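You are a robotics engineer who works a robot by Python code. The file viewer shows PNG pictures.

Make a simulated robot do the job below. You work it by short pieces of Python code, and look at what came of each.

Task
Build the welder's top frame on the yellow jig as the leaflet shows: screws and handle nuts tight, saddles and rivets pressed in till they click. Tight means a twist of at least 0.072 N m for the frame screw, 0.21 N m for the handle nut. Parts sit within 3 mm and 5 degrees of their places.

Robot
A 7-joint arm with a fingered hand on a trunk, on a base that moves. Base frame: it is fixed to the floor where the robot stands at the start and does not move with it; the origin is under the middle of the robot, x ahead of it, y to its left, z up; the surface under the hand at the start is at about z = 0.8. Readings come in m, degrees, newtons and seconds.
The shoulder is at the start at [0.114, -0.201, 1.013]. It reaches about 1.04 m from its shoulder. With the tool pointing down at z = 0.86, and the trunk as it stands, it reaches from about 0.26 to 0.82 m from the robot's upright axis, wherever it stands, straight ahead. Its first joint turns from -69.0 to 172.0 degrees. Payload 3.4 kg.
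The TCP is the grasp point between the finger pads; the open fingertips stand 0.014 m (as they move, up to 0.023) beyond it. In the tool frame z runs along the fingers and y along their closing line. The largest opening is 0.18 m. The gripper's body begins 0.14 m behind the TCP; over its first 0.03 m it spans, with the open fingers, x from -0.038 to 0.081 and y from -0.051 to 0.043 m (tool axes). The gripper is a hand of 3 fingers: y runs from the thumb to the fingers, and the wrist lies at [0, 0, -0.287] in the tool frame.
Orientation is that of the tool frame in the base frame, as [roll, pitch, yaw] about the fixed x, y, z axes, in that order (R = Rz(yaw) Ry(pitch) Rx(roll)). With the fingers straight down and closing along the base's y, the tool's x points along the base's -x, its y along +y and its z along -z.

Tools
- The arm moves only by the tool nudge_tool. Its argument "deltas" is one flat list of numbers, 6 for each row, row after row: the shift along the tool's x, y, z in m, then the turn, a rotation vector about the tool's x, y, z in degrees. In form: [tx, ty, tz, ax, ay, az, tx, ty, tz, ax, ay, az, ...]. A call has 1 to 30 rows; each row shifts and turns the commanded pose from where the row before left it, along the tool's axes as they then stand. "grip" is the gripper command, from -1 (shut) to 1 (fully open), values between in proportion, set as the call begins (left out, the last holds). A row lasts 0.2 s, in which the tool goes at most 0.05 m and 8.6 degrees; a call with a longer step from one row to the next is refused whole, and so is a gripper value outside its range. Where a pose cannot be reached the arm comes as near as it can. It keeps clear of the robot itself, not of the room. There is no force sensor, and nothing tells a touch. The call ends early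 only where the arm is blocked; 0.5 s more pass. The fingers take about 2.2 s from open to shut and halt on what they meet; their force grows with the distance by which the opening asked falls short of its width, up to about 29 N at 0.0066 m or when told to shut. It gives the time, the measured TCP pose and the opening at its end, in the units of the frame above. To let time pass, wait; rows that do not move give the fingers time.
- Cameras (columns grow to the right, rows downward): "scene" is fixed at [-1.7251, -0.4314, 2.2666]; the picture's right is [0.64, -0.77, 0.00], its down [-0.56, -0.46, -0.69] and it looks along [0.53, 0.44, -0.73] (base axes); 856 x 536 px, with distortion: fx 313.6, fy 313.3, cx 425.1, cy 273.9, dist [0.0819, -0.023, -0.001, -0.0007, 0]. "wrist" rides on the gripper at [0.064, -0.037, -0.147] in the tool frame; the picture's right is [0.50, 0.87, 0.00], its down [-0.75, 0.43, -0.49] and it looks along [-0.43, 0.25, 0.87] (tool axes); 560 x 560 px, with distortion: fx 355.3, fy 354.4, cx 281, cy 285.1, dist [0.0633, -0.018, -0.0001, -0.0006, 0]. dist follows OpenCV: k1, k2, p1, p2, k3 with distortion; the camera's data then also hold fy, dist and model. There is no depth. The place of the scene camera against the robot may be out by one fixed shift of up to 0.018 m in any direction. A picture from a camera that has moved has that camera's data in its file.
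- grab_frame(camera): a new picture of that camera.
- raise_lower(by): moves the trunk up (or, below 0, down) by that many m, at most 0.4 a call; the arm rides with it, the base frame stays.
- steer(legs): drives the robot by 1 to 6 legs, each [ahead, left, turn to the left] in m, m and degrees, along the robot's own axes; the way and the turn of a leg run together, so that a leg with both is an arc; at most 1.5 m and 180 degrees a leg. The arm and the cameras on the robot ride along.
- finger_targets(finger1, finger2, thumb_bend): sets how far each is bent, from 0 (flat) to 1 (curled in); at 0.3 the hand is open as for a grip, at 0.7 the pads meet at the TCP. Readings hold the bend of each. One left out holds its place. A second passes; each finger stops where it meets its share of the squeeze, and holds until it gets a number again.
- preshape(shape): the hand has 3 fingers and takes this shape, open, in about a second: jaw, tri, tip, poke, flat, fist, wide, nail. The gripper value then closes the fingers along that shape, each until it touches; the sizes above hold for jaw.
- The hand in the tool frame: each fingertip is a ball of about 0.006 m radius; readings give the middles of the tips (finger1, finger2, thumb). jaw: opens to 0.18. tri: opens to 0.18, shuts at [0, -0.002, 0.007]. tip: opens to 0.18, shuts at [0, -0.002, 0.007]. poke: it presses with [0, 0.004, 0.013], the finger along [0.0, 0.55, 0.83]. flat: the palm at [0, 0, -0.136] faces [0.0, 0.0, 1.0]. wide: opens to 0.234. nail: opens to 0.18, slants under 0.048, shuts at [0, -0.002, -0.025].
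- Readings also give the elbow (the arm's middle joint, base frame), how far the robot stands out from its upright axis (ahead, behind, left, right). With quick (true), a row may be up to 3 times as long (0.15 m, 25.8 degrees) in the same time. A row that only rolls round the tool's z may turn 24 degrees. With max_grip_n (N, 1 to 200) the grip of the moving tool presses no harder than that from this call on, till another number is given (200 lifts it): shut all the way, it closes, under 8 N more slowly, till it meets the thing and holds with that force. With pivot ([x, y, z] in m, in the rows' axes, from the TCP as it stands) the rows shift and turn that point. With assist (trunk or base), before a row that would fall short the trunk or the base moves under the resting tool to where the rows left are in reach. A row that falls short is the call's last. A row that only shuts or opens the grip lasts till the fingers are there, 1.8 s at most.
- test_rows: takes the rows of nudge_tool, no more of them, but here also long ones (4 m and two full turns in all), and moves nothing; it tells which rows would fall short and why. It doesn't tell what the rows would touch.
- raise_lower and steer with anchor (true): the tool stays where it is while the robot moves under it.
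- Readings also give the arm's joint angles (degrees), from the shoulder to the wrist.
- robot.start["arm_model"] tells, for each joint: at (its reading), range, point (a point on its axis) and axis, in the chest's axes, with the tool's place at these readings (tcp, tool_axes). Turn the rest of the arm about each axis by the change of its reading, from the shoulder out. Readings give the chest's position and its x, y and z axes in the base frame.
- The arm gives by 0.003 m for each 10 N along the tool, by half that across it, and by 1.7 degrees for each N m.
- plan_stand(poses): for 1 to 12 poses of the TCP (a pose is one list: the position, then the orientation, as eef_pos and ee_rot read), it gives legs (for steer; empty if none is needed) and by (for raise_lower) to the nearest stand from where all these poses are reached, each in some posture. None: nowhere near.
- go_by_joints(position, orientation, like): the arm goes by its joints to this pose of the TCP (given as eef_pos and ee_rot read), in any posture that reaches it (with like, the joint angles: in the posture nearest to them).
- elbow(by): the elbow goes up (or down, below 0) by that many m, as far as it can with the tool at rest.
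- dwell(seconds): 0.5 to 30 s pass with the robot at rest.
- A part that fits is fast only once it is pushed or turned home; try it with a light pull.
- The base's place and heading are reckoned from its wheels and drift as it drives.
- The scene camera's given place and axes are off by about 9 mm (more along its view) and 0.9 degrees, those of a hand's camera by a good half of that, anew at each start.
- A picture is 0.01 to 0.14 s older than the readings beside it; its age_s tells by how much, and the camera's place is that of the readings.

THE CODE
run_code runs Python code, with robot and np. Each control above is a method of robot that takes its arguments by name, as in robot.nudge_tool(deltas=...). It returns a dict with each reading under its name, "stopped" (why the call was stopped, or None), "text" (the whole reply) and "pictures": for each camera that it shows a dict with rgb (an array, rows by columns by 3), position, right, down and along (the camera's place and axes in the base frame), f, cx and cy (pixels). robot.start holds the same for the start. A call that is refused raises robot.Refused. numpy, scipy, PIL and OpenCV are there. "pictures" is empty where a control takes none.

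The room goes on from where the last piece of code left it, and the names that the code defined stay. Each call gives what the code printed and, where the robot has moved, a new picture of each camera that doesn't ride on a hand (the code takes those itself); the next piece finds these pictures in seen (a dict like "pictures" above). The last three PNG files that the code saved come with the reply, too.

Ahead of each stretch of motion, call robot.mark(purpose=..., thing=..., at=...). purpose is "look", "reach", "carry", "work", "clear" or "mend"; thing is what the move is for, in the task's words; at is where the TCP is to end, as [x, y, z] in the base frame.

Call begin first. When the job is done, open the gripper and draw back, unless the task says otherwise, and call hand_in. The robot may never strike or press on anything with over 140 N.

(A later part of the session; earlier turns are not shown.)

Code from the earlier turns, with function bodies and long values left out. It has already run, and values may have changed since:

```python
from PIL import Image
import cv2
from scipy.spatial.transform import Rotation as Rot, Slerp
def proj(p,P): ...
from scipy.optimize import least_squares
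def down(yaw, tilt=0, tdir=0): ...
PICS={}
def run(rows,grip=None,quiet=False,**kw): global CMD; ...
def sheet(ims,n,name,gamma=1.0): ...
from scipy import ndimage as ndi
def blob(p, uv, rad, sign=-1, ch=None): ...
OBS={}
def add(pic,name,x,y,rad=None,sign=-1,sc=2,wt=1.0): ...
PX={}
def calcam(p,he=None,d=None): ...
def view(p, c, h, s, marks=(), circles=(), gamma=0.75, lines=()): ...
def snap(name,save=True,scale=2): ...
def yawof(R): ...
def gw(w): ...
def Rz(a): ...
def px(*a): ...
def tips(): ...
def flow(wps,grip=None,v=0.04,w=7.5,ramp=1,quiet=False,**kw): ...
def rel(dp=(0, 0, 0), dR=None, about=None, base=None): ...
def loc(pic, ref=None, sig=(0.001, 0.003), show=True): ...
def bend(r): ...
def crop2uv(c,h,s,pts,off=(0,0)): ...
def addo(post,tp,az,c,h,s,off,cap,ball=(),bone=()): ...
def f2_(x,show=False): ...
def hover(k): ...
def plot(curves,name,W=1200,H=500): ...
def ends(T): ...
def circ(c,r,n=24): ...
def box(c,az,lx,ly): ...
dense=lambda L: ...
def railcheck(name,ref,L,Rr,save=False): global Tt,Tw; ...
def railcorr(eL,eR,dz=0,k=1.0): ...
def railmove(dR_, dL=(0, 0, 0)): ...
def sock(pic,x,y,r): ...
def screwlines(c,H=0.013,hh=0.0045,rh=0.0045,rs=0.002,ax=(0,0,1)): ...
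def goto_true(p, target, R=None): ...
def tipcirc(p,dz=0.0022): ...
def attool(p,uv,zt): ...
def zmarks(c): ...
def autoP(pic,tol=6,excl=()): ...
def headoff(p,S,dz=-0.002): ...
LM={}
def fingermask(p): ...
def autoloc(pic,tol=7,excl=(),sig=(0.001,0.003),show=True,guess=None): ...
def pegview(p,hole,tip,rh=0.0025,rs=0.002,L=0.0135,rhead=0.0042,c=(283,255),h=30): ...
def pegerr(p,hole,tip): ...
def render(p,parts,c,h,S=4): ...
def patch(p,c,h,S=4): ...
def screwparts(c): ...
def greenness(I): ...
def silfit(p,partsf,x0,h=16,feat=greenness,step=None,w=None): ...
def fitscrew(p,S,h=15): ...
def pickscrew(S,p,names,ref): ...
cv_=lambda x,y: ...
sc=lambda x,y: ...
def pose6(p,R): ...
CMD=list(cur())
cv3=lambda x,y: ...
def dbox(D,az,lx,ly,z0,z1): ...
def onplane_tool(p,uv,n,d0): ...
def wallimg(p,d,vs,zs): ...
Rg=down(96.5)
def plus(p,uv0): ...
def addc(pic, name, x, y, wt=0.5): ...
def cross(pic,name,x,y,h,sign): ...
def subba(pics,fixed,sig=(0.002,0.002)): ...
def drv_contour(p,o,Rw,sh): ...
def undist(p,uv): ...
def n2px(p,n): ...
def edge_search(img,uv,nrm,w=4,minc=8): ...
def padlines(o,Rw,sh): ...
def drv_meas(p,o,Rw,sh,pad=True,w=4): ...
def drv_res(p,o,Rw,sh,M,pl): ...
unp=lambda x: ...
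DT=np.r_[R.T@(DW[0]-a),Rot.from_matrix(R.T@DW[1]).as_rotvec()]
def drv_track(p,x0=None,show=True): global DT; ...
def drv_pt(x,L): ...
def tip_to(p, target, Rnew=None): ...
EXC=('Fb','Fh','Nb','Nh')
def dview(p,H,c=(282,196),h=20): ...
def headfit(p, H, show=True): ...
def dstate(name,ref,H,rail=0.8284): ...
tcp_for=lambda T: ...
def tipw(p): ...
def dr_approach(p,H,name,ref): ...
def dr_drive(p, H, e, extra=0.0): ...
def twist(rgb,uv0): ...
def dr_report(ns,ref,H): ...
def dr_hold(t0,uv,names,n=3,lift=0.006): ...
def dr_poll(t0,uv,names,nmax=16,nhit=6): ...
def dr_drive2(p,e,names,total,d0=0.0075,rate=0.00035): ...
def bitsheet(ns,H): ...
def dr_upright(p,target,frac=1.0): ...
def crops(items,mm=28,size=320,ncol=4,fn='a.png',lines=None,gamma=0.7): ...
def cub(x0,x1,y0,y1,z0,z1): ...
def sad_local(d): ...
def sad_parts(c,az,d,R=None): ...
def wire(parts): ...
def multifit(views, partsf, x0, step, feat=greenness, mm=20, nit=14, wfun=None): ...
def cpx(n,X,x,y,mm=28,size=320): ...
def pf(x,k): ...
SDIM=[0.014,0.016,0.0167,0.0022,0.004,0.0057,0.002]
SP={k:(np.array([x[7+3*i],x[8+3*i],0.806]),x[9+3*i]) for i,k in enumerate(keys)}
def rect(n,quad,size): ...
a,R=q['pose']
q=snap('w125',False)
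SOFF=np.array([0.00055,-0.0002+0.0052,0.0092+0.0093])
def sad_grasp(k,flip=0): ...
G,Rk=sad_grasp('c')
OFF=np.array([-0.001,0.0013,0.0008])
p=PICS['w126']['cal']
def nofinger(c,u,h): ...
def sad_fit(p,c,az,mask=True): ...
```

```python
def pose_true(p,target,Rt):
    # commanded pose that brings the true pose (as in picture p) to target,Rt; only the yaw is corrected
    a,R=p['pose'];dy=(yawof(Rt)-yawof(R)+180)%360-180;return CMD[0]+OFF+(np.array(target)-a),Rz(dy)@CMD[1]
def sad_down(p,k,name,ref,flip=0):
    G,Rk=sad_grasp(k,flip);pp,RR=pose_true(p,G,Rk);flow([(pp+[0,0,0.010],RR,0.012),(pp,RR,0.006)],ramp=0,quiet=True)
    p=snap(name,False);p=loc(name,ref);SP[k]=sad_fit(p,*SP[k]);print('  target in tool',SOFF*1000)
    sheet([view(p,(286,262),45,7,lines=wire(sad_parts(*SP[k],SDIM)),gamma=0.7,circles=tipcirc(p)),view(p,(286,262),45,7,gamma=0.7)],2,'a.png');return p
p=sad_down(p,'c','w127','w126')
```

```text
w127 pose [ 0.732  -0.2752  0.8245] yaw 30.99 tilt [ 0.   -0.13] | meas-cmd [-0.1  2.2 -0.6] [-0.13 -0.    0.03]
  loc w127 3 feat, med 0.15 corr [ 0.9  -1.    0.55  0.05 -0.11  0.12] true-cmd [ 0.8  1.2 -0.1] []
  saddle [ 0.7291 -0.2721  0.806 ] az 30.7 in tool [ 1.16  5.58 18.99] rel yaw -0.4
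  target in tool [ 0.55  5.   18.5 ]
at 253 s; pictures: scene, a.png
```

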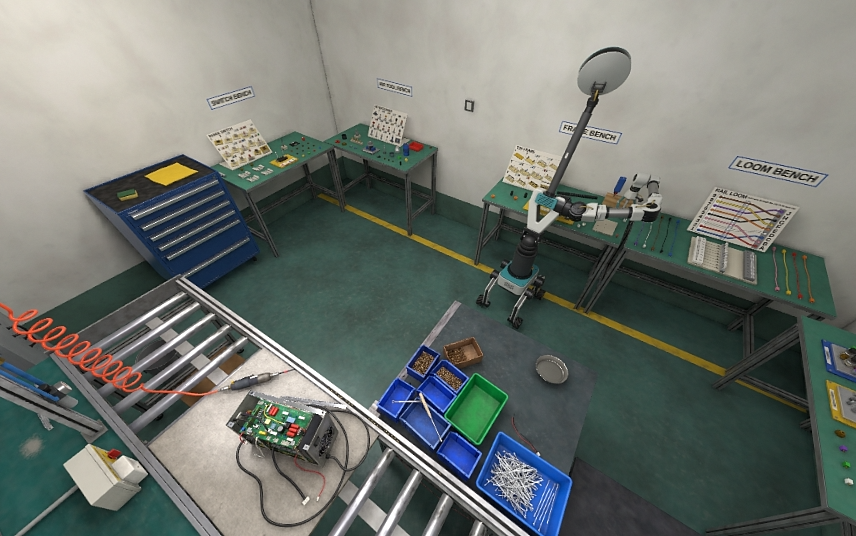

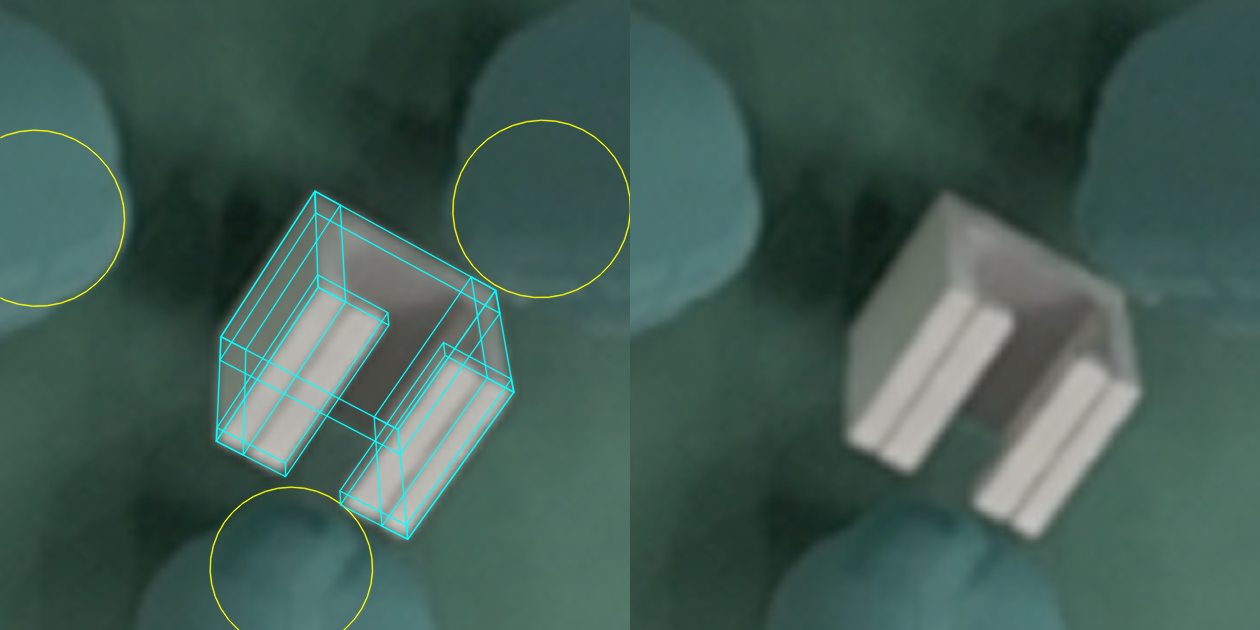

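```python
run(np.zeros((1,6)),grip=-1,max_grip_n=5);tips()
p=snap('w128',False);p=loc('w128','w126')
sheet([view(p,(286,262),45,7,lines=wire(sad_parts(*SP['c'],SDIM)),gamma=0.7,circles=tipcirc(p)),view(p,(286,262),45,7,gamma=0.7)],2,'a.png')
```

```text
t 254.1 pos [0.7315, -0.2759, 0.8259] rot [179.9, -0.1, -149.0] w 0.005 q [140.9, 69.2, -116.4, 91.6, -79.3, 93.8, 79.0] stop None
   meas-cmd mm [-0.6  1.5  0.8] deg [0.03 0.14 0.04]
   tips [[10.4, 5.5, 7.7], [-9.5, 5.3, 6.7], [0.4, -5.7, 7.4]] bend [0.68, 0.68, 0.7] w 0.005
w128 pose [ 0.7319 -0.2752  0.8245] yaw 30.97 tilt [ 0.01 -0.12] | meas-cmd [-0.2  2.2 -0.6] [-0.12 -0.01  0.  ]
  loc w128 3 feat, med 0.16 corr [ 0.9  -0.97  0.59  0.05 -0.1   0.13] true-cmd [0.7 1.3 0. ] []
at 254 s; pictures: scene, a.png
```

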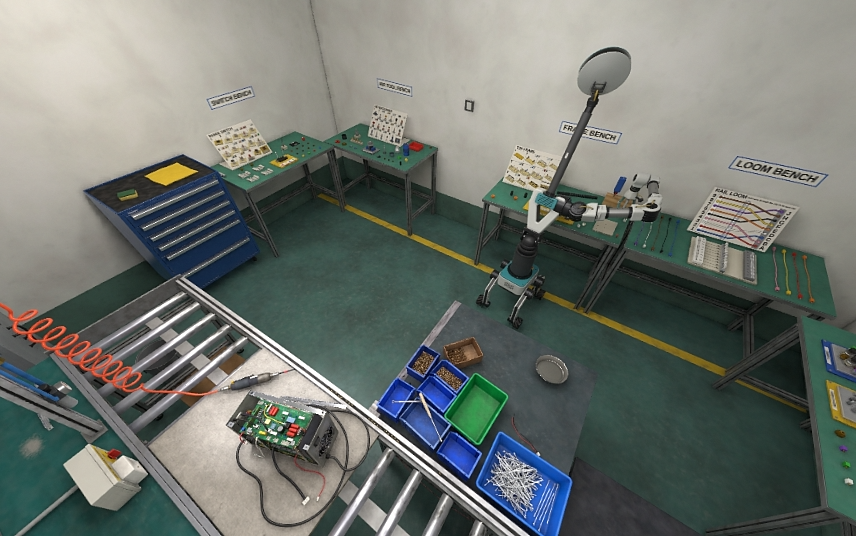

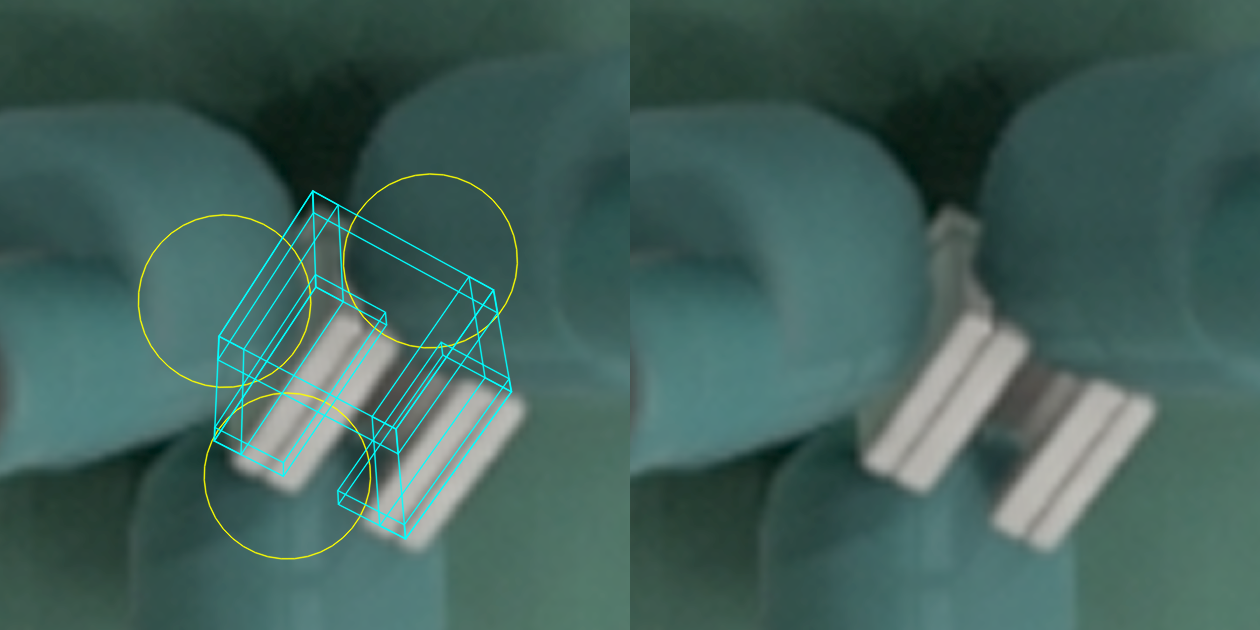

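```python
L2,W2,H2_,LW=0.007,0.008,0.0167,0.0057
# saddle edges in a frame like the tool's (z down, origin at the underside's middle): (from, to, outward direction)
SED=[]
for s in (-1,1):
    SED+=[((-L2,s*W2,-H2_),(L2,s*W2,-H2_),(0,s,0),'o%d'%s),((-L2,s*(W2-LW),-H2_),(L2,s*(W2-LW),-H2_),(0,-s,0),'i%d'%s)]
    for e_ in (-1,1): SED+=[((e_*L2,s*W2,-H2_),(e_*L2,s*(W2-LW),-H2_),(e_,0,0),'e%d%d'%(s,e_))]
SED+=[((L2,-W2,0),(L2-0.0035,-W2,0),(0,-1,0),'b1'),((L2,-W2,0),(L2,-W2+0.0028,0),(1,0,0),'b2')]
SBIAS={}
def sad_meas(p,x,w):
    a,R=p['pose'];o=a+R@x[:3];Rw=R@Rot.from_rotvec(x[3:]).as_matrix();im=p['rgb'].astype(float);g=im[...,0];M=[]
    for A_,B_,n_,nm in SED:
        A_,B_,n_=map(np.array,(A_,B_,n_));n=5 if nm[0] in 'eb' else 12;t=np.linspace(0.2,0.8,n)[:,None] if nm[0] in 'eb' else np.linspace(0.1,0.9,n)[:,None]
        P=o+(A_+t*(B_-A_))@Rw.T;u=proj(p,P);T=u[-1]-u[0];N=np.array([T[1],-T[0]]);N/=np.linalg.norm(N)
        if N@(proj(p,P[0]+Rw@n_*0.001)[0]-u[0])<0: N=-N
        best=None
        for sg in ((1,-1) if nm[0]=='b' or nm in ('o1','e11') else (1,)):
            e,ok=edge_search(sg*g,u,np.tile(N,(n,1)),w,6)
            st=np.abs(ndi.map_coordinates(g,(e+1.2*N).T[::-1],order=1)-ndi.map_coordinates(g,(e-1.2*N).T[::-1],order=1))*ok
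            if best is None or st.sum()>best[2].sum(): best=(e,ok,st)
        e,ok,st=best;M.append((A_,B_,nm,e[ok],N))
    return M
def sad_res(p,x,M,raw=False):
    a,R=p['pose'];o=a+R@x[:3];Rw=R@Rot.from_rotvec(x[3:]).as_matrix();r=[]
    for A_,B_,nm,e,N in M:
        u=proj(p,o+np.array([A_,B_])@Rw.T);T=u[1]-u[0];n=np.array([T[1],-T[0]]);n/=np.linalg.norm(n);n*=np.sign(n@N);d=(e-u[0])@n
        r.append(d if raw else d-SBIAS.get(nm,0))
    return r
def sad_track(p,x0,zsig=0.0004,tsig=4,ws=(4.5,3,2.2),skip=()):
    x=np.array(x0,float)
    for it,w in enumerate(ws):
        M=[m for m in sad_meas(p,x,w) if m[2] not in skip]
        f=lambda x:np.r_[np.concatenate(sad_res(p,x,M))/0.25,(x[2]-x0[2])/zsig,np.degrees(x[3:5]-x0[3:5])/tsig]
        s_=least_squares(f,x,x_scale=[0.001]*3+[0.02]*3,loss='soft_l1',f_scale=1.0);x=s_.x
    print('  saddle in tool',np.round(x[:3]*1000,2),'rot',np.round(np.degrees(x[3:]),1),'peg',np.round(sad_peg(x)*1000,2),{m[2]:(len(r),round(float(np.median(r)),2)) for m,r in zip(M,sad_res(p,x,M)) if len(r)});return x
def sad_peg(x): return x[:3]+Rot.from_rotvec(x[3:]).apply([0,0,0.006])
def sad_lines(p,x):
    a,R=p['pose'];o=a+R@x[:3];Rw=R@Rot.from_rotvec(x[3:]).as_matrix();return [o+np.array([e[0],e[1]])@Rw.T for e in SED]
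c127=PICS['w127']['cal'];a,R=c127['pose'];x127=np.r_[R.T@(SP['c'][0]-a),Rot.from_matrix(R.T@down(SP['c'][1])).as_rotvec()]
M=sad_meas(c127,x127,2.5);SBIAS={m[2]:float(np.median(r)) for m,r in zip(M,sad_res(c127,x127,M,True))};print(np.round(x127*1000,1),{k:round(v,2) for k,v in SBIAS.items()})
x1=sad_track(c127,x127)
x0=x127+[-0.0005,0.0012,0,0,0,0];xs=sad_track(p,x0);xs2=sad_track(p,x0,zsig=0.003)
sheet([view(p,(286,262),35,9,lines=sad_lines(p,xs),gamma=0.7),view(c127,(286,262),35,9,lines=sad_lines(c127,x1),gamma=0.7)],2,'a.png')
```

```text
[ 1.2  5.6 19.  -2.3  0.9  6.4] {'o-1': -0.15, 'i-1': -0.74, 'e-1-1': -0.25, 'e-11': 0.34, 'o1': -0.3, 'i1': -0.63, 'e1-1': -0.07, 'e11': 0.02, 'b1': 0.26, 'b2': -0.07}
  saddle in tool [ 1.09  5.55 19.02] rot [-0.  -0.1  0.9] peg [ 1.08  5.55 25.02] {'o-1': (12, -0.01), 'i-1': (12, 0.02), 'e-1-1': (5, 0.06), 'e-11': (5, -0.11), 'o1': (12, 0.05), 'i1': (12, 0.0), 'e1-1': (5, -0.07), 'e11': (5, 0.12), 'b1': (5, 0.03), 'b2': (5, -0.02)}
  saddle in tool [ 0.69  6.03 18.54] rot [4.1 0.8 0.7] peg [ 0.77  5.6  24.52] {'o-1': (12, 0.03), 'i-1': (12, -0.03), 'e-1-1': (5, 0.1), 'e-11': (5, -0.01), 'o1': (12, 0.11), 'i1': (12, 0.05), 'e1-1': (5, -0.06), 'e11': (5, -0.01), 'b1': (5, 0.01), 'b2': (5, -0.02)}
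  saddle in tool [ 0.78  5.96 18.3 ] rot [4.1 0.7 0.7] peg [ 0.86  5.53 24.29] {'o-1': (12, 0.01), 'i-1': (12, -0.03), 'e-1-1': (5, 0.07), 'e-11': (5, -0.03), 'o1': (12, 0.09), 'i1': (12, 0.07), 'e1-1': (5, -0.09), 'e11': (5, -0.02), 'b1': (5, -0.02), 'b2': (5, -0.05)}
at 254 s; pictures: a.png
```

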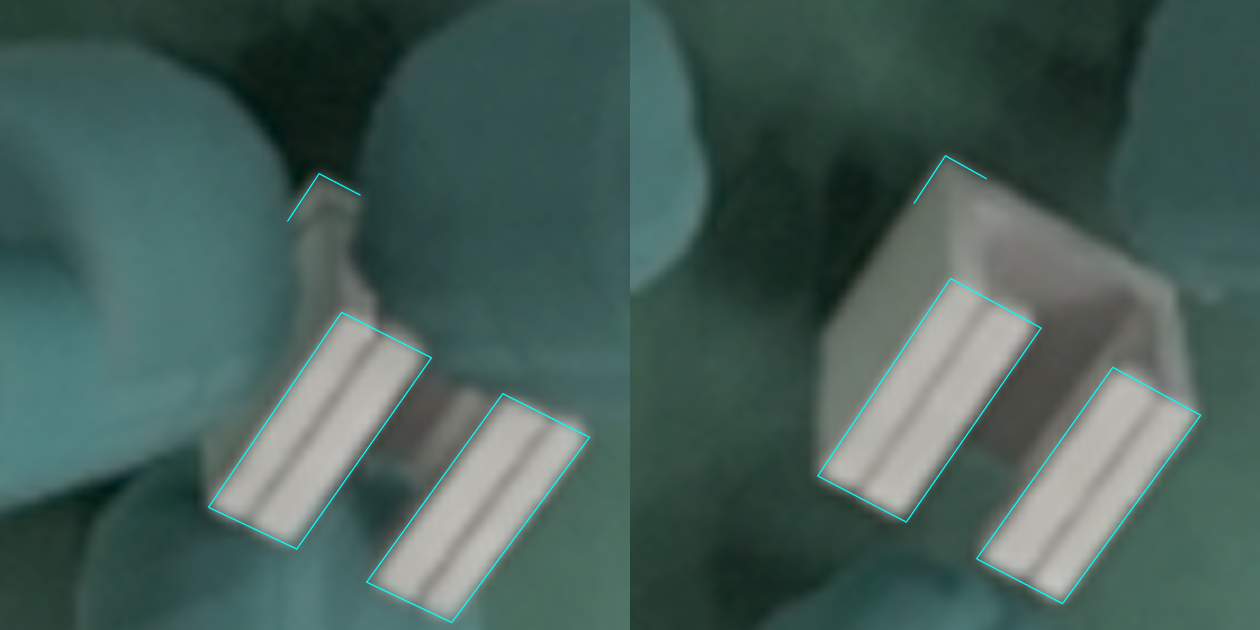

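```python
robot.mark(purpose='carry',thing='saddle',at=[0.548,0.09,0.847])
pp,RR=rel((0,0,0.016));pp2,_=rel((-0.012,0.02,0.05))
flow([(pp,RR,0.008),(pp2,Rz(5)@RR,0.025)],ramp=0);tips()
p=snap('w129',False);p=calcam(PICS['w129']);xs=sad_track(p,xs)
sheet([view(p,(286,262),35,9,lines=sad_lines(p,xs),gamma=0.7),view(p,(286,262),35,9,gamma=0.7)],2,'a.png')
```

```text
t 255.4 pos [0.7209, -0.2569, 0.8743] rot [-179.5, 0.2, -144.3] w 0.004 q [144.1, 68.3, -113.0, 93.5, -77.5, 99.3, 77.8] stop None
   meas-cmd mm [ 0.8  0.5 -0.8] deg [-0.29 -0.45 -0.26]
   tips [[10.4, 5.5, 7.7], [-9.3, 6.5, 6.8], [0.4, -5.7, 7.4]] bend [0.68, 0.68, 0.7] w 0.004
w129 pose [ 0.7195 -0.257   0.874 ] yaw 35.67 tilt [ 0.36 -0.44] | meas-cmd [-0.6  0.4 -1.1] [-0.44 -0.36 -0.29]
  saddle in tool [-0.12  6.28 19.08] rot [ 4.1 -1.3  0.8] peg [-0.26  5.84 25.06] {'o-1': (12, 0.09), 'i-1': (12, 0.08), 'e-1-1': (5, -0.18), 'e-11': (5, -0.26), 'o1': (12, 0.17), 'i1': (12, 0.05), 'e1-1': (5, -0.53), 'e11': (5, -0.2), 'b1': (3, 0.19), 'b2': (4, -1.08)}
at 255 s; pictures: scene, a.png
```

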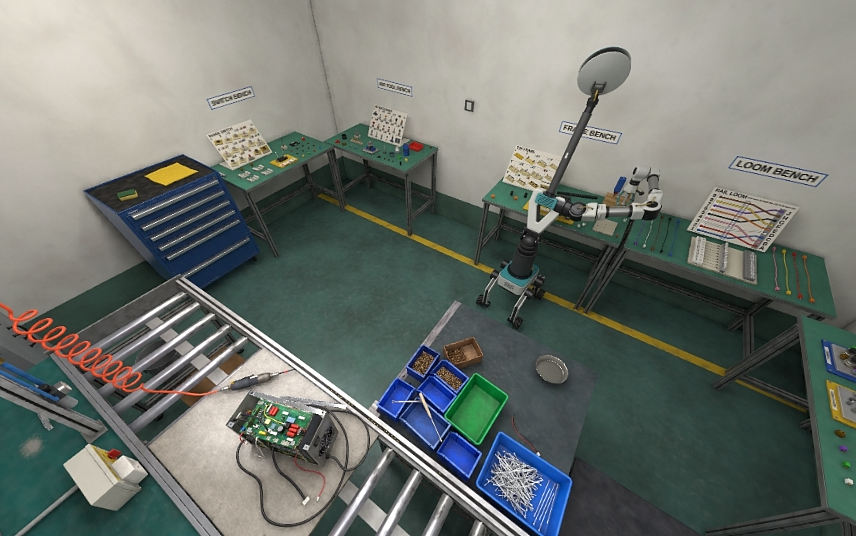

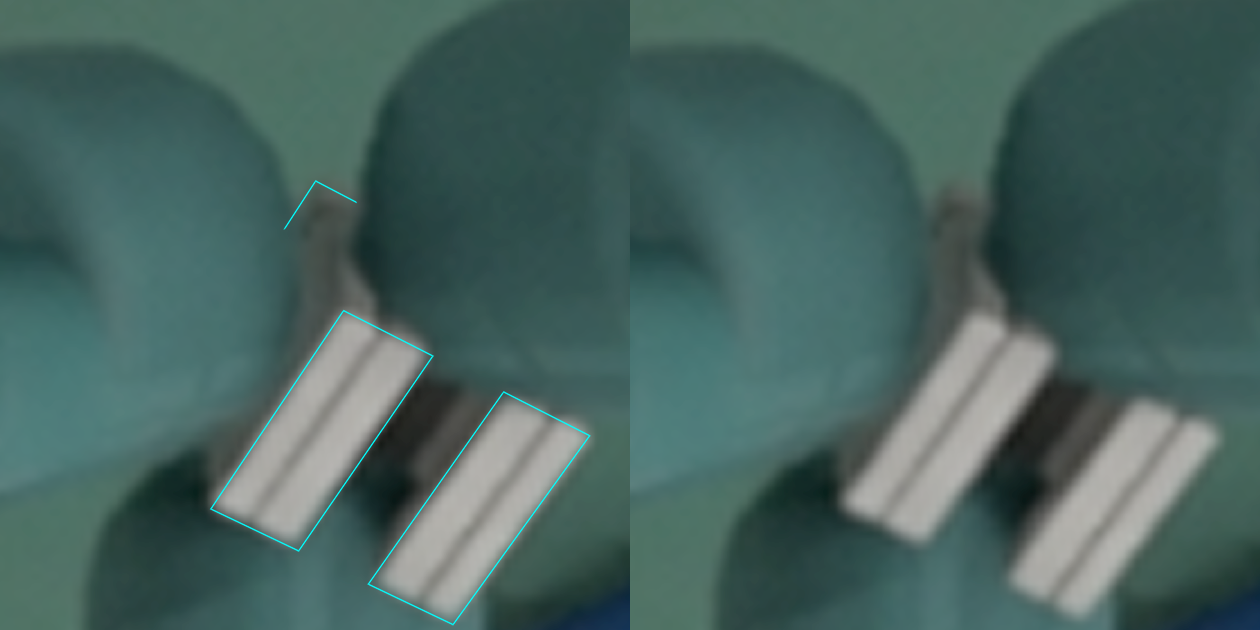

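```python
def sad_meas(p,x,w):
    a,R=p['pose'];o=a+R@x[:3];Rw=R@Rot.from_rotvec(x[3:]).as_matrix();im=p['rgb'].astype(float);M=[]
    samp=lambda u:np.stack([ndi.map_coordinates(im[...,k],u.T[::-1],order=1) for k in range(3)],1)
    for A_,B_,n_,nm in SED:
        A_,B_,n_=map(np.array,(A_,B_,n_));n=5 if nm[0] in 'eb' else 12;t=np.linspace(0.2,0.8,n)[:,None] if nm[0] in 'eb' else np.linspace(0.1,0.9,n)[:,None]
        if nm[0]=='b': t=np.linspace(0.15,0.6,n)[:,None]
        P=o+(A_+t*(B_-A_))@Rw.T;u=proj(p,P);T=u[-1]-u[0];N=np.array([T[1],-T[0]]);N/=np.linalg.norm(N)
        if N@(proj(p,P[0]+Rw@n_*0.001)[0]-u[0])<0: N=-N
        if nm[0]=='b':
            cu=proj(p,o+Rw@np.array([L2-0.0005,-W2+0.0005,-0.002]));co=proj(p,o+Rw@np.array([L2+0.0018,-W2-0.0012,0.001]));d=(samp(cu)-samp(co))[0]
        else: d=(samp(u-1.8*N)-samp(u+2.2*N)).mean(0) if nm in ('o1','e11','e1-1') and w<3.5 else np.array([1.,0.3,0.3])
        g=im@(d/np.linalg.norm(d));e,ok=edge_search(g,u,np.tile(N,(n,1)),w,6);M.append((A_,B_,nm,e[ok],N))
    return M
M=sad_meas(c127,x127,2.5);SBIAS={m[2]:float(np.median(r)) for m,r in zip(M,sad_res(c127,x127,M,True))};print({k:round(v,2) for k,v in SBIAS.items()})
xs0=sad_track(PICS['w128']['cal'],x0);xs=sad_track(p,xs0,zsig=0.0002)
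sheet([view(p,(286,262),35,9,lines=sad_lines(p,xs),gamma=0.7),view(p,(286,262),35,9,gamma=0.7)],2,'a.png')
```

```text
{'o-1': -0.16, 'i-1': -0.74, 'e-1-1': -0.25, 'e-11': 0.35, 'o1': -0.31, 'i1': -0.64, 'e1-1': -0.09, 'e11': 0.02, 'b1': 0.18, 'b2': -0.04}
  saddle in tool [ 0.7   5.98 18.49] rot [4.3 0.8 0.7] peg [ 0.79  5.53 24.48] {'o-1': (12, 0.03), 'i-1': (12, -0.03), 'e-1-1': (5, 0.06), 'e-11': (5, -0.01), 'o1': (12, 0.13), 'i1': (12, 0.05), 'e1-1': (5, -0.06), 'e11': (5, -0.02), 'b1': (5, 0.04), 'b2': (5, -0.03)}
  saddle in tool [-0.93  6.89 19.82] rot [ 2.8 -2.8  1.1] peg [-1.23  6.59 25.81] {'o-1': (12, 0.04), 'i-1': (12, 0.09), 'e-1-1': (5, -0.19), 'e-11': (5, -0.45), 'o1': (12, 0.09), 'i1': (12, 0.09), 'e1-1': (5, -0.8), 'e11': (5, -0.1), 'b1': (5, -0.2), 'b2': (5, -0.59)}
at 255 s; pictures: a.png
```

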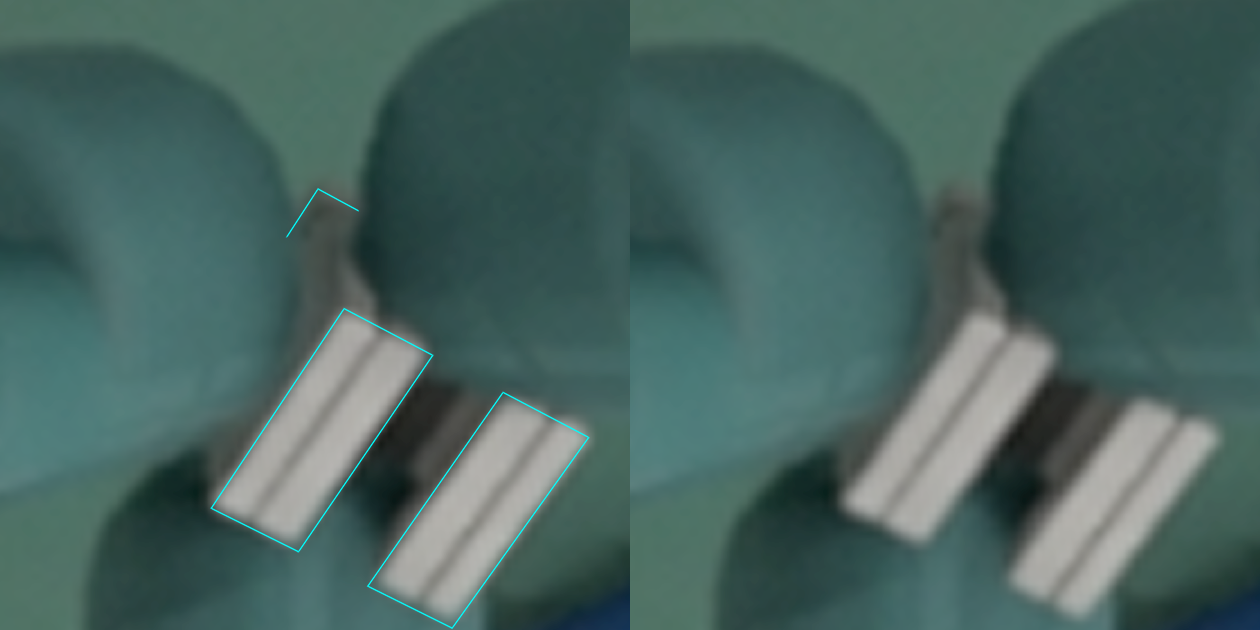

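```python
xs=xs0.copy();RAZ=96.45
def sad_place(xs,hole,dz,az=RAZ):
    Rh=down(az)@Rot.from_rotvec(xs[3:]).as_matrix().T;return np.array(hole)+[0,0,dz]-Rh@sad_peg(xs),Rh
HF=np.r_[PX['Fd'][:2],0.8284]
T,Rh=sad_place(xs,HF,0.004);print(T)
OFF=np.array([-0.0007,0.0025,-0.002])
robot.mark(purpose='carry',thing='saddle',at=[float(v) for v in T])
flow([(np.array([0.66,-0.11,0.895]),down(62)),(T+[0.022,-0.05,0.035],Rh),(T+[0,0,0.012],Rh,0.02),(T,Rh,0.007)],v=0.048,w=8);tips()
p=snap('w130',False);p=autoloc('w130',tol=6,excl=EXC+('Fd',),sig=(0.002,0.003))
def sad_err(p,xs,hole):
    a,R=p['pose'];e=a+R@sad_peg(xs)-hole;Rw=R@Rot.from_rotvec(xs[3:]).as_matrix();print('  peg-hole',np.round(e*1000,2),'yaw %.1f'%yawof(Rw),'lean',np.round(np.degrees(Rw[:2,2]),1));return e
e=sad_err(p,xs,HF)
sheet([view(p,(286,262),35,9,lines=sad_lines(p,xs)+[circ(HF,0.003)],gamma=0.7),view(p,(286,262),35,9,gamma=0.7)],2,'a.png');view(p,(280,280),280,2).save('b.png')
```

```text
[0.5359 0.2106 0.8564]
t 259.6 pos [0.5381, 0.2104, 0.8557] rot [175.8, 0.9, -83.2] w 0.0047 q [138.9, 14.5, -100.6, 110.7, -58.9, 77.9, 82.7] stop None
   meas-cmd mm [ 1.5  2.3 -2.7] deg [ 0.11 -0.06 -0.29]
   tips [[8.5, 6.1, 7.8], [-9.3, 6.5, 6.8], [0.4, -5.7, 7.4]] bend [0.68, 0.68, 0.7] w 0.0047
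w130 pose [0.5373 0.2109 0.8559] yaw 96.95 tilt [-3.99  0.31] | meas-cmd [ 0.7  2.8 -2.6] [ 0.03 -0.34 -0.2 ]
  loc w130 7 feat, med 0.34 corr [-0.16  0.14  0.36 -0.09 -0.11  0.07] true-cmd [ 0.5  2.9 -2.2] [('C1', 1.3)]
    ['Fe', 'Ff', 'Ne', 'LHN', 'C1', 'C2', 'nut1']
  peg-hole [1.44 0.4  3.76] yaw 96.3 lean [ 0.5 -0.1]
at 260 s; pictures: scene, a.png, b.png
```

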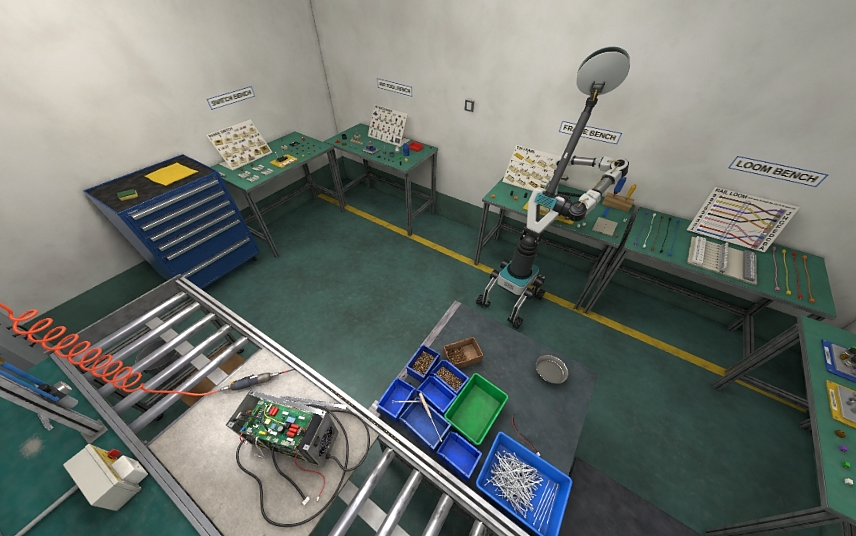

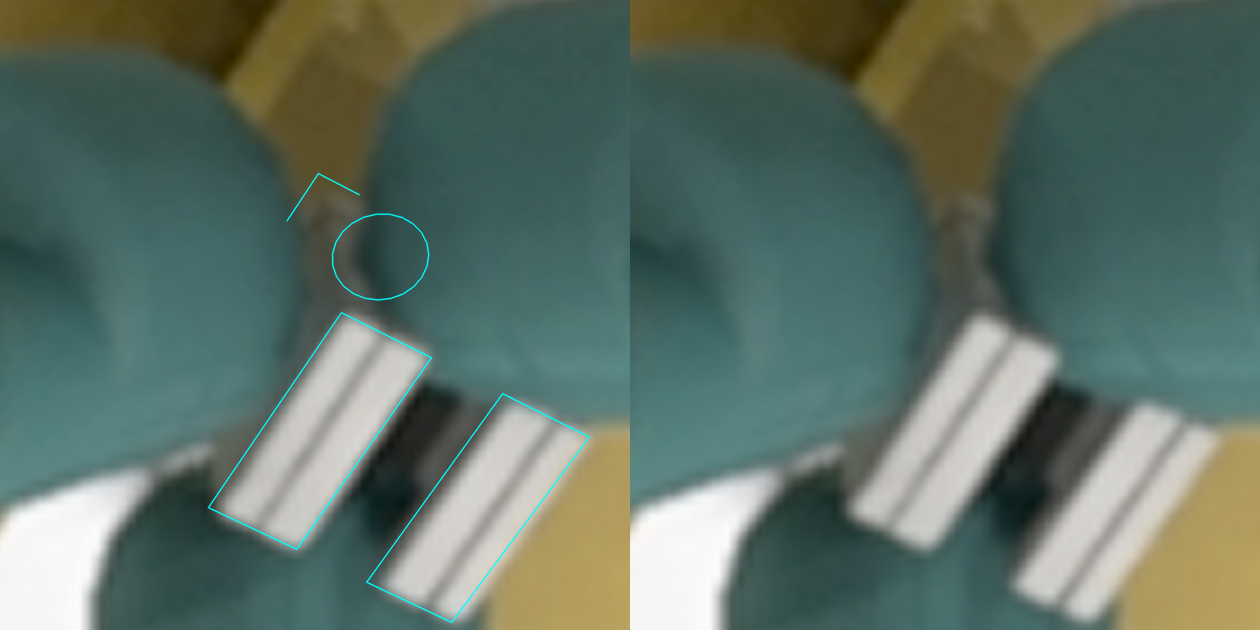

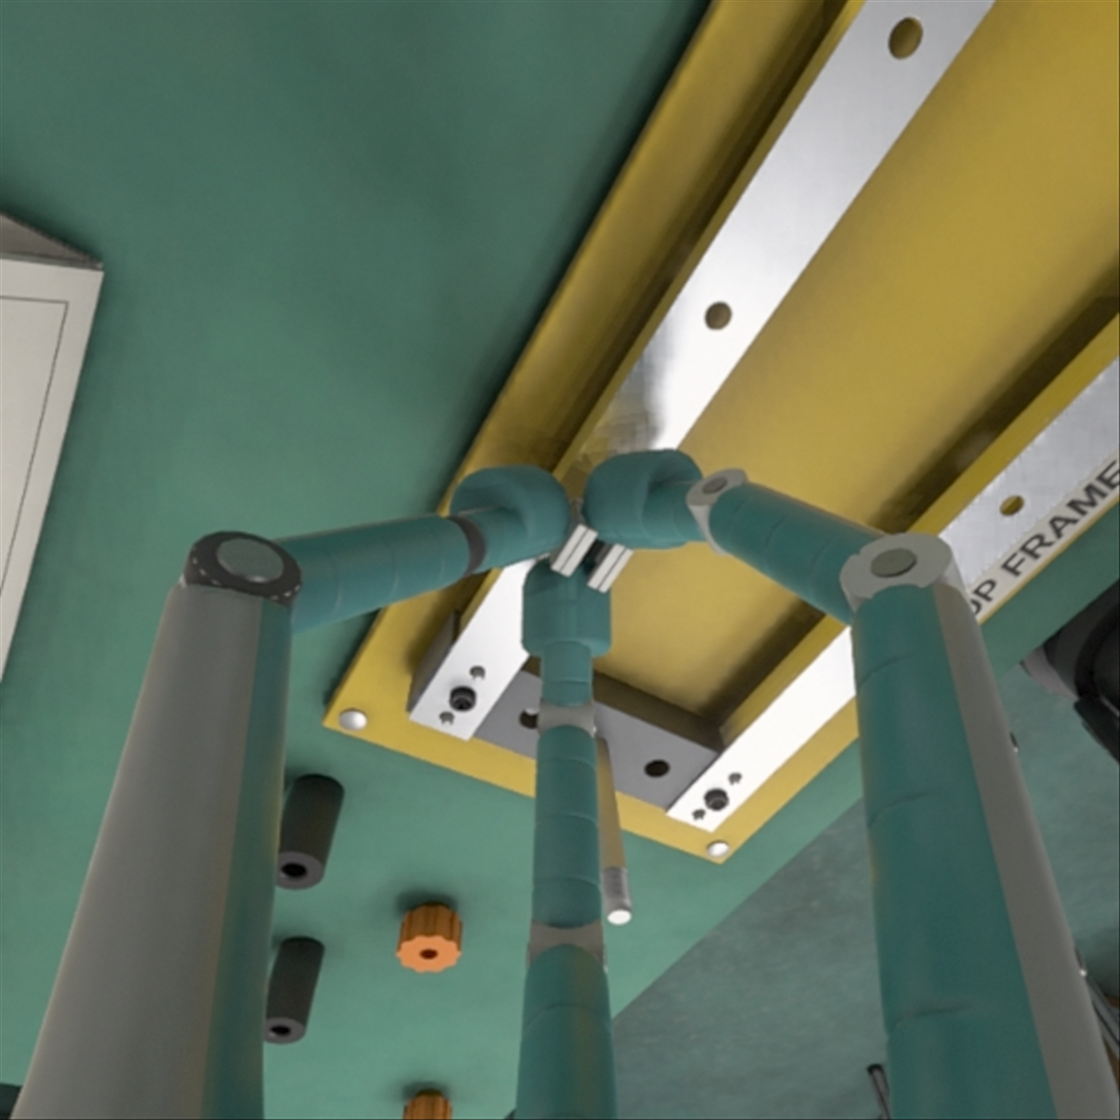

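```python
xs[1]+=0.0003
for k in ('RF','RN','LN','LF'): PX['s'+k]=np.r_[PX['h'+k][:2],0.8304]
for k in ('C1','C2','C3','C4'): print(k,LM[k])
print(LM['Fe'],LM['LHN'],LM['nut1'])
for k in ('RF','RN','LN','LF'): LM['s'+k]=(0.0046,-1,None,0.6)
p=autoloc('w130',tol=6,excl=EXC+('Fd','C1','C2'),sig=(0.002,0.003));e=sad_err(p,xs,HF)
print({k[1]:np.round(proj(p,PX[k[1]])[0]-v[0],2).tolist() for k,v in OBS.items() if k[0]=='w130'})
print(proj(p,PX['Lstud']),blob(p,proj(p,PX['Lstud'])[0],5.5,1))
```

```text
C1 (0.0042, 1, [-0.3, 0, 1], 0.5)
C2 (0.0042, 1, [-0.3, 0, 1], 0.5)
C3 (0.0042, 1, [-0.3, 0, 1], 0.5)
C4 (0.0042, 1, [-0.3, 0, 1], 0.5)
(0.003, -1, None, 1.0) (0.0045, -1, None, 0.4) (0.0036, -1, None, 0.4)
  loc w130 7 feat, med 0.24 corr [-0.34  0.18  0.46 -0.09 -0.2   0.14] true-cmd [ 0.4  3.  -2.1] [('sLN', 1.3)]
    ['Fe', 'Ff', 'Ne', 'LHN', 'nut1', 'sLN', 'sLF']
  peg-hole [1.   0.41 3.87] yaw 96.4 lean [ 0.5 -0.1]
{'Fe': [-0.03, 0.34], 'Ff': [0.05, -0.18], 'Ne': [-0.22, 0.01], 'LHN': [0.03, -0.13], 'nut1': [-0.28, -0.08], 'sLN': [1.3, 0.11], 'sLF': [0.13, -0.2]}
[[309.4712 457.3742]] (array([309.4676, 458.4039]), np.float64(4.279212590752047))
at 260 s; pictures: none, as the robot has not moved
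```

```python
def sad_shift(p,pref,xs):
    # shift of the saddle's top and foot in the picture against a reference picture (px)
    out=[]
    for P,h in (([0,0,-H2_],13),([L2-0.0005,-W2+0.0005,-0.004],3)):
        a,R=pref['pose'];u=proj(pref,a+R@(xs[:3]+Rot.from_rotvec(xs[3:]).apply(P)))[0];S=4
        T=patch(pref,u,h,S)[...,0];I=patch(p,u,h+6,S)[...,0]
        if h>5: T=np.clip(T,np.percentile(T,55),None);I=np.clip(I,np.percentile(I,75),None)
        r=cv2.matchTemplate(I,T,cv2.TM_CCOEFF_NORMED);_,mx,_,l=cv2.minMaxLoc(r);out.append((np.round(np.array(l)/S-6,2).tolist(),round(mx,2)))
    print('  top, foot shift px',out)
def sad_step(dp,name,ref,hole,v=0.002,show=True,**kw):
    pp,RR=rel(dp);flow([(pp,RR,v)],ramp=0,quiet=True,**kw)
    p=snap(name,False);p=loc(name,ref);e=sad_err(p,xs,hole);sad_shift(p,PICS[ref]['cal'],xs)
    if show: sheet([view(p,(286,262),35,9,lines=sad_lines(p,xs)+[circ(hole,0.003)],gamma=0.7),view(p,(286,262),35,9,gamma=0.7)],2,'a.png')
    return p,e
p,e=sad_step((-0.0011,-0.0004,-0.0028),'w131','w130',HF)
```

```text
w131 pose [0.5348 0.2092 0.8529] yaw 96.97 tilt [-4.04  0.37] | meas-cmd [-0.7  1.5 -2.7] [ 0.09 -0.29 -0.18]
  loc w131 7 feat, med 0.07 corr [ 0.71  1.32  0.27 -0.11 -0.14  0.09] true-cmd [-0.   2.8 -2.5] []
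  peg-hole [-0.54 -0.1   0.7 ] yaw 96.4 lean [ 0.4 -0. ]
  top, foot shift px [([0.0, 0.0], 0.98), ([-0.25, 0.25], 0.71)]
at 260 s; pictures: scene, a.png
```

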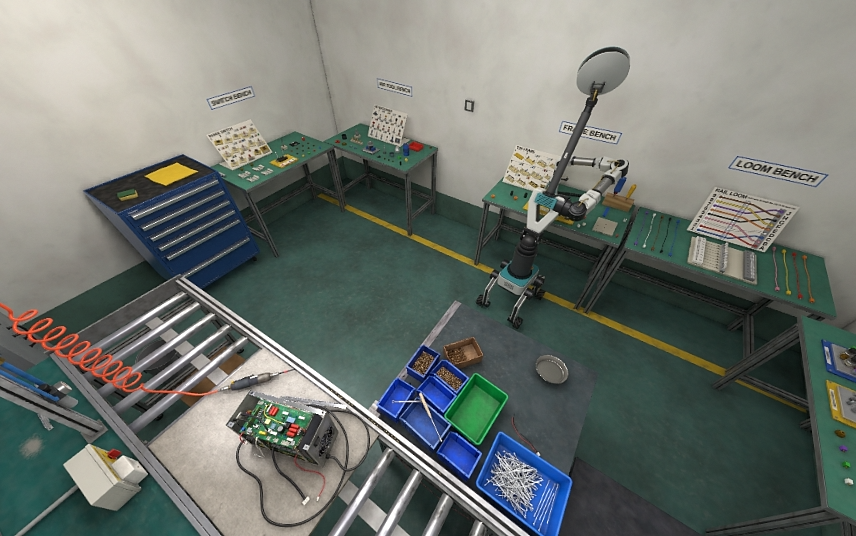

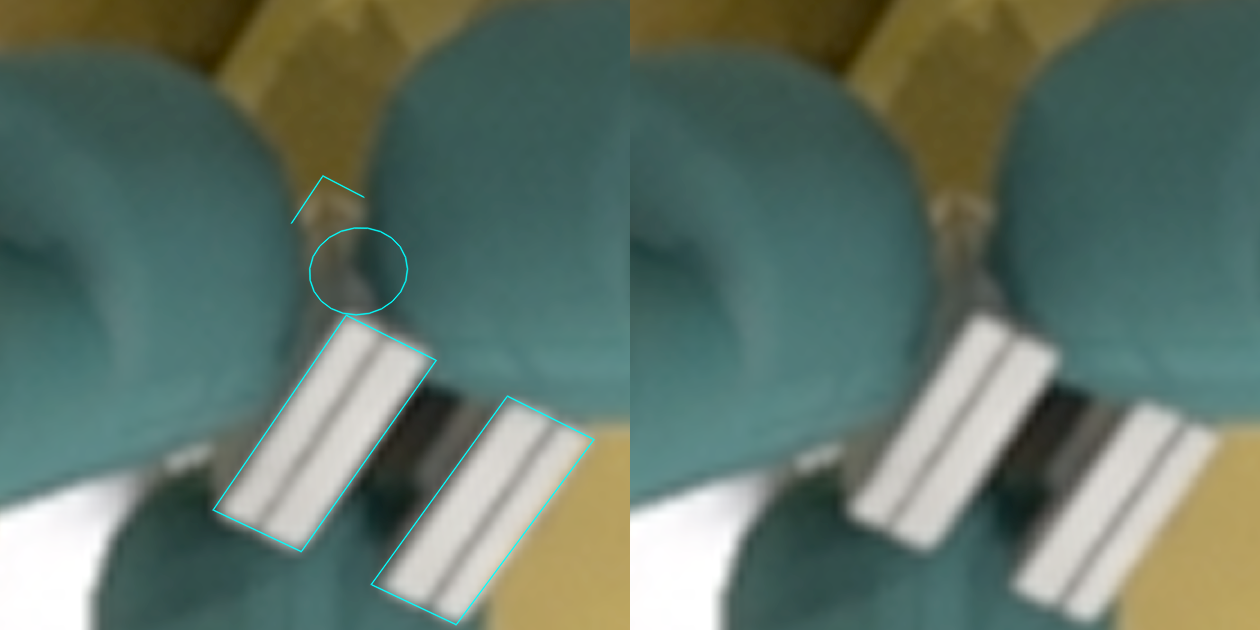

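```python
p,e=sad_step((0.0004,0.0001,-0.0036),'w132','w130',HF);tips()
```

```text
w132 pose [0.5366 0.2098 0.8504] yaw 96.90 tilt [-4.03  0.3 ] | meas-cmd [ 0.7  2.  -1.6] [ 0.02 -0.3  -0.25]
  loc w132 7 feat, med 0.06 corr [-0.37  0.54 -0.04 -0.06 -0.18  0.16] true-cmd [ 0.3  2.5 -1.7] []
  peg-hole [ 0.19 -0.3  -2.1 ] yaw 96.4 lean [ 0.5 -0. ]
  top, foot shift px [([0.0, 0.0], 0.98), ([-2.25, 6.0], 0.66)]
   tips [[8.5, 6.1, 7.8], [-9.3, 6.5, 6.8], [0.4, -5.7, 7.4]] bend [0.68, 0.68, 0.7] w 0.0047
at 261 s; pictures: scene, a.png
```

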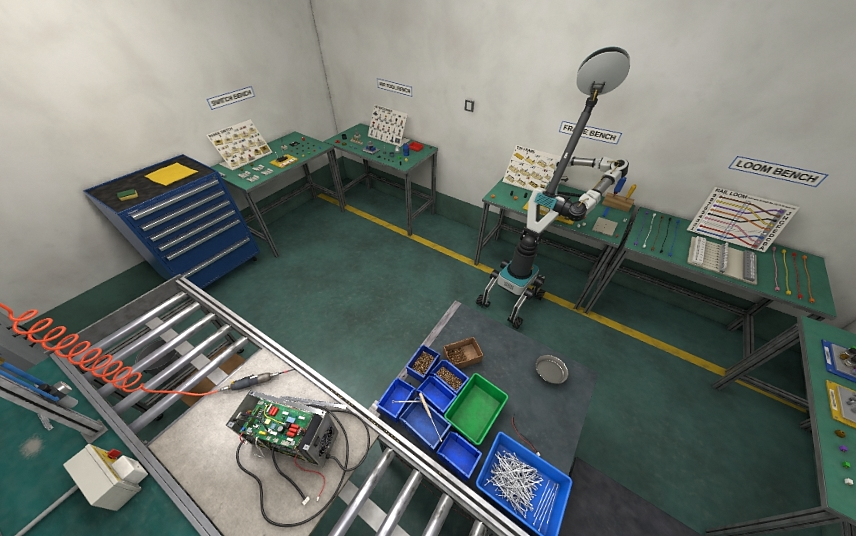

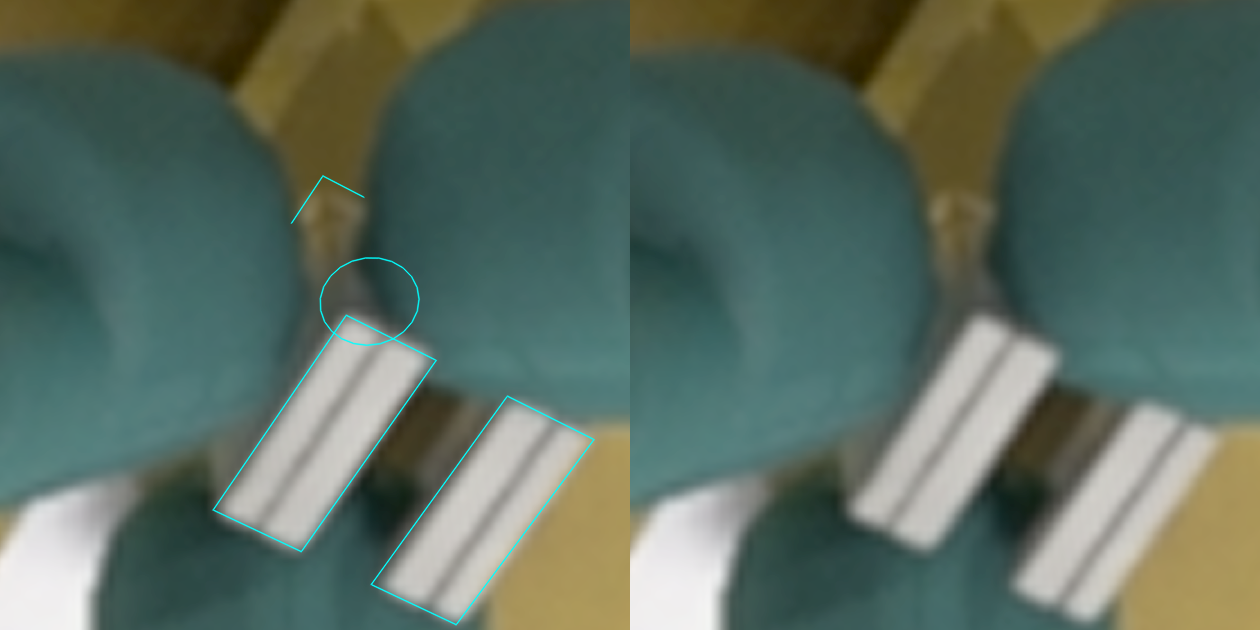

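```python
robot.mark(purpose='work',thing='saddle',at=[0.536,0.21,0.8465])
p,e=sad_step((-0.0001,0.0001,-0.0045),'w133','w130',HF);tips()
```

```text
w133 pose [0.5363 0.2102 0.8462] yaw 96.81 tilt [-4.06  0.34] | meas-cmd [ 0.5  2.3 -1.3] [ 0.05 -0.27 -0.33]
  loc w133 7 feat, med 0.13 corr [-0.47  0.09  0.29 -0.11 -0.19  0.24] true-cmd [ 0.   2.4 -1. ] []
  peg-hole [-0.19 -0.4  -5.91] yaw 96.4 lean [ 0.5 -0.1]
  top, foot shift px [([0.0, 0.5], 0.98), ([-4.25, -6.0], 0.68)]
   tips [[8.5, 6.1, 7.8], [-9.3, 6.5, 6.8], [0.4, -5.7, 7.4]] bend [0.68, 0.68, 0.71] w 0.0048
at 262 s; pictures: scene, a.png
```

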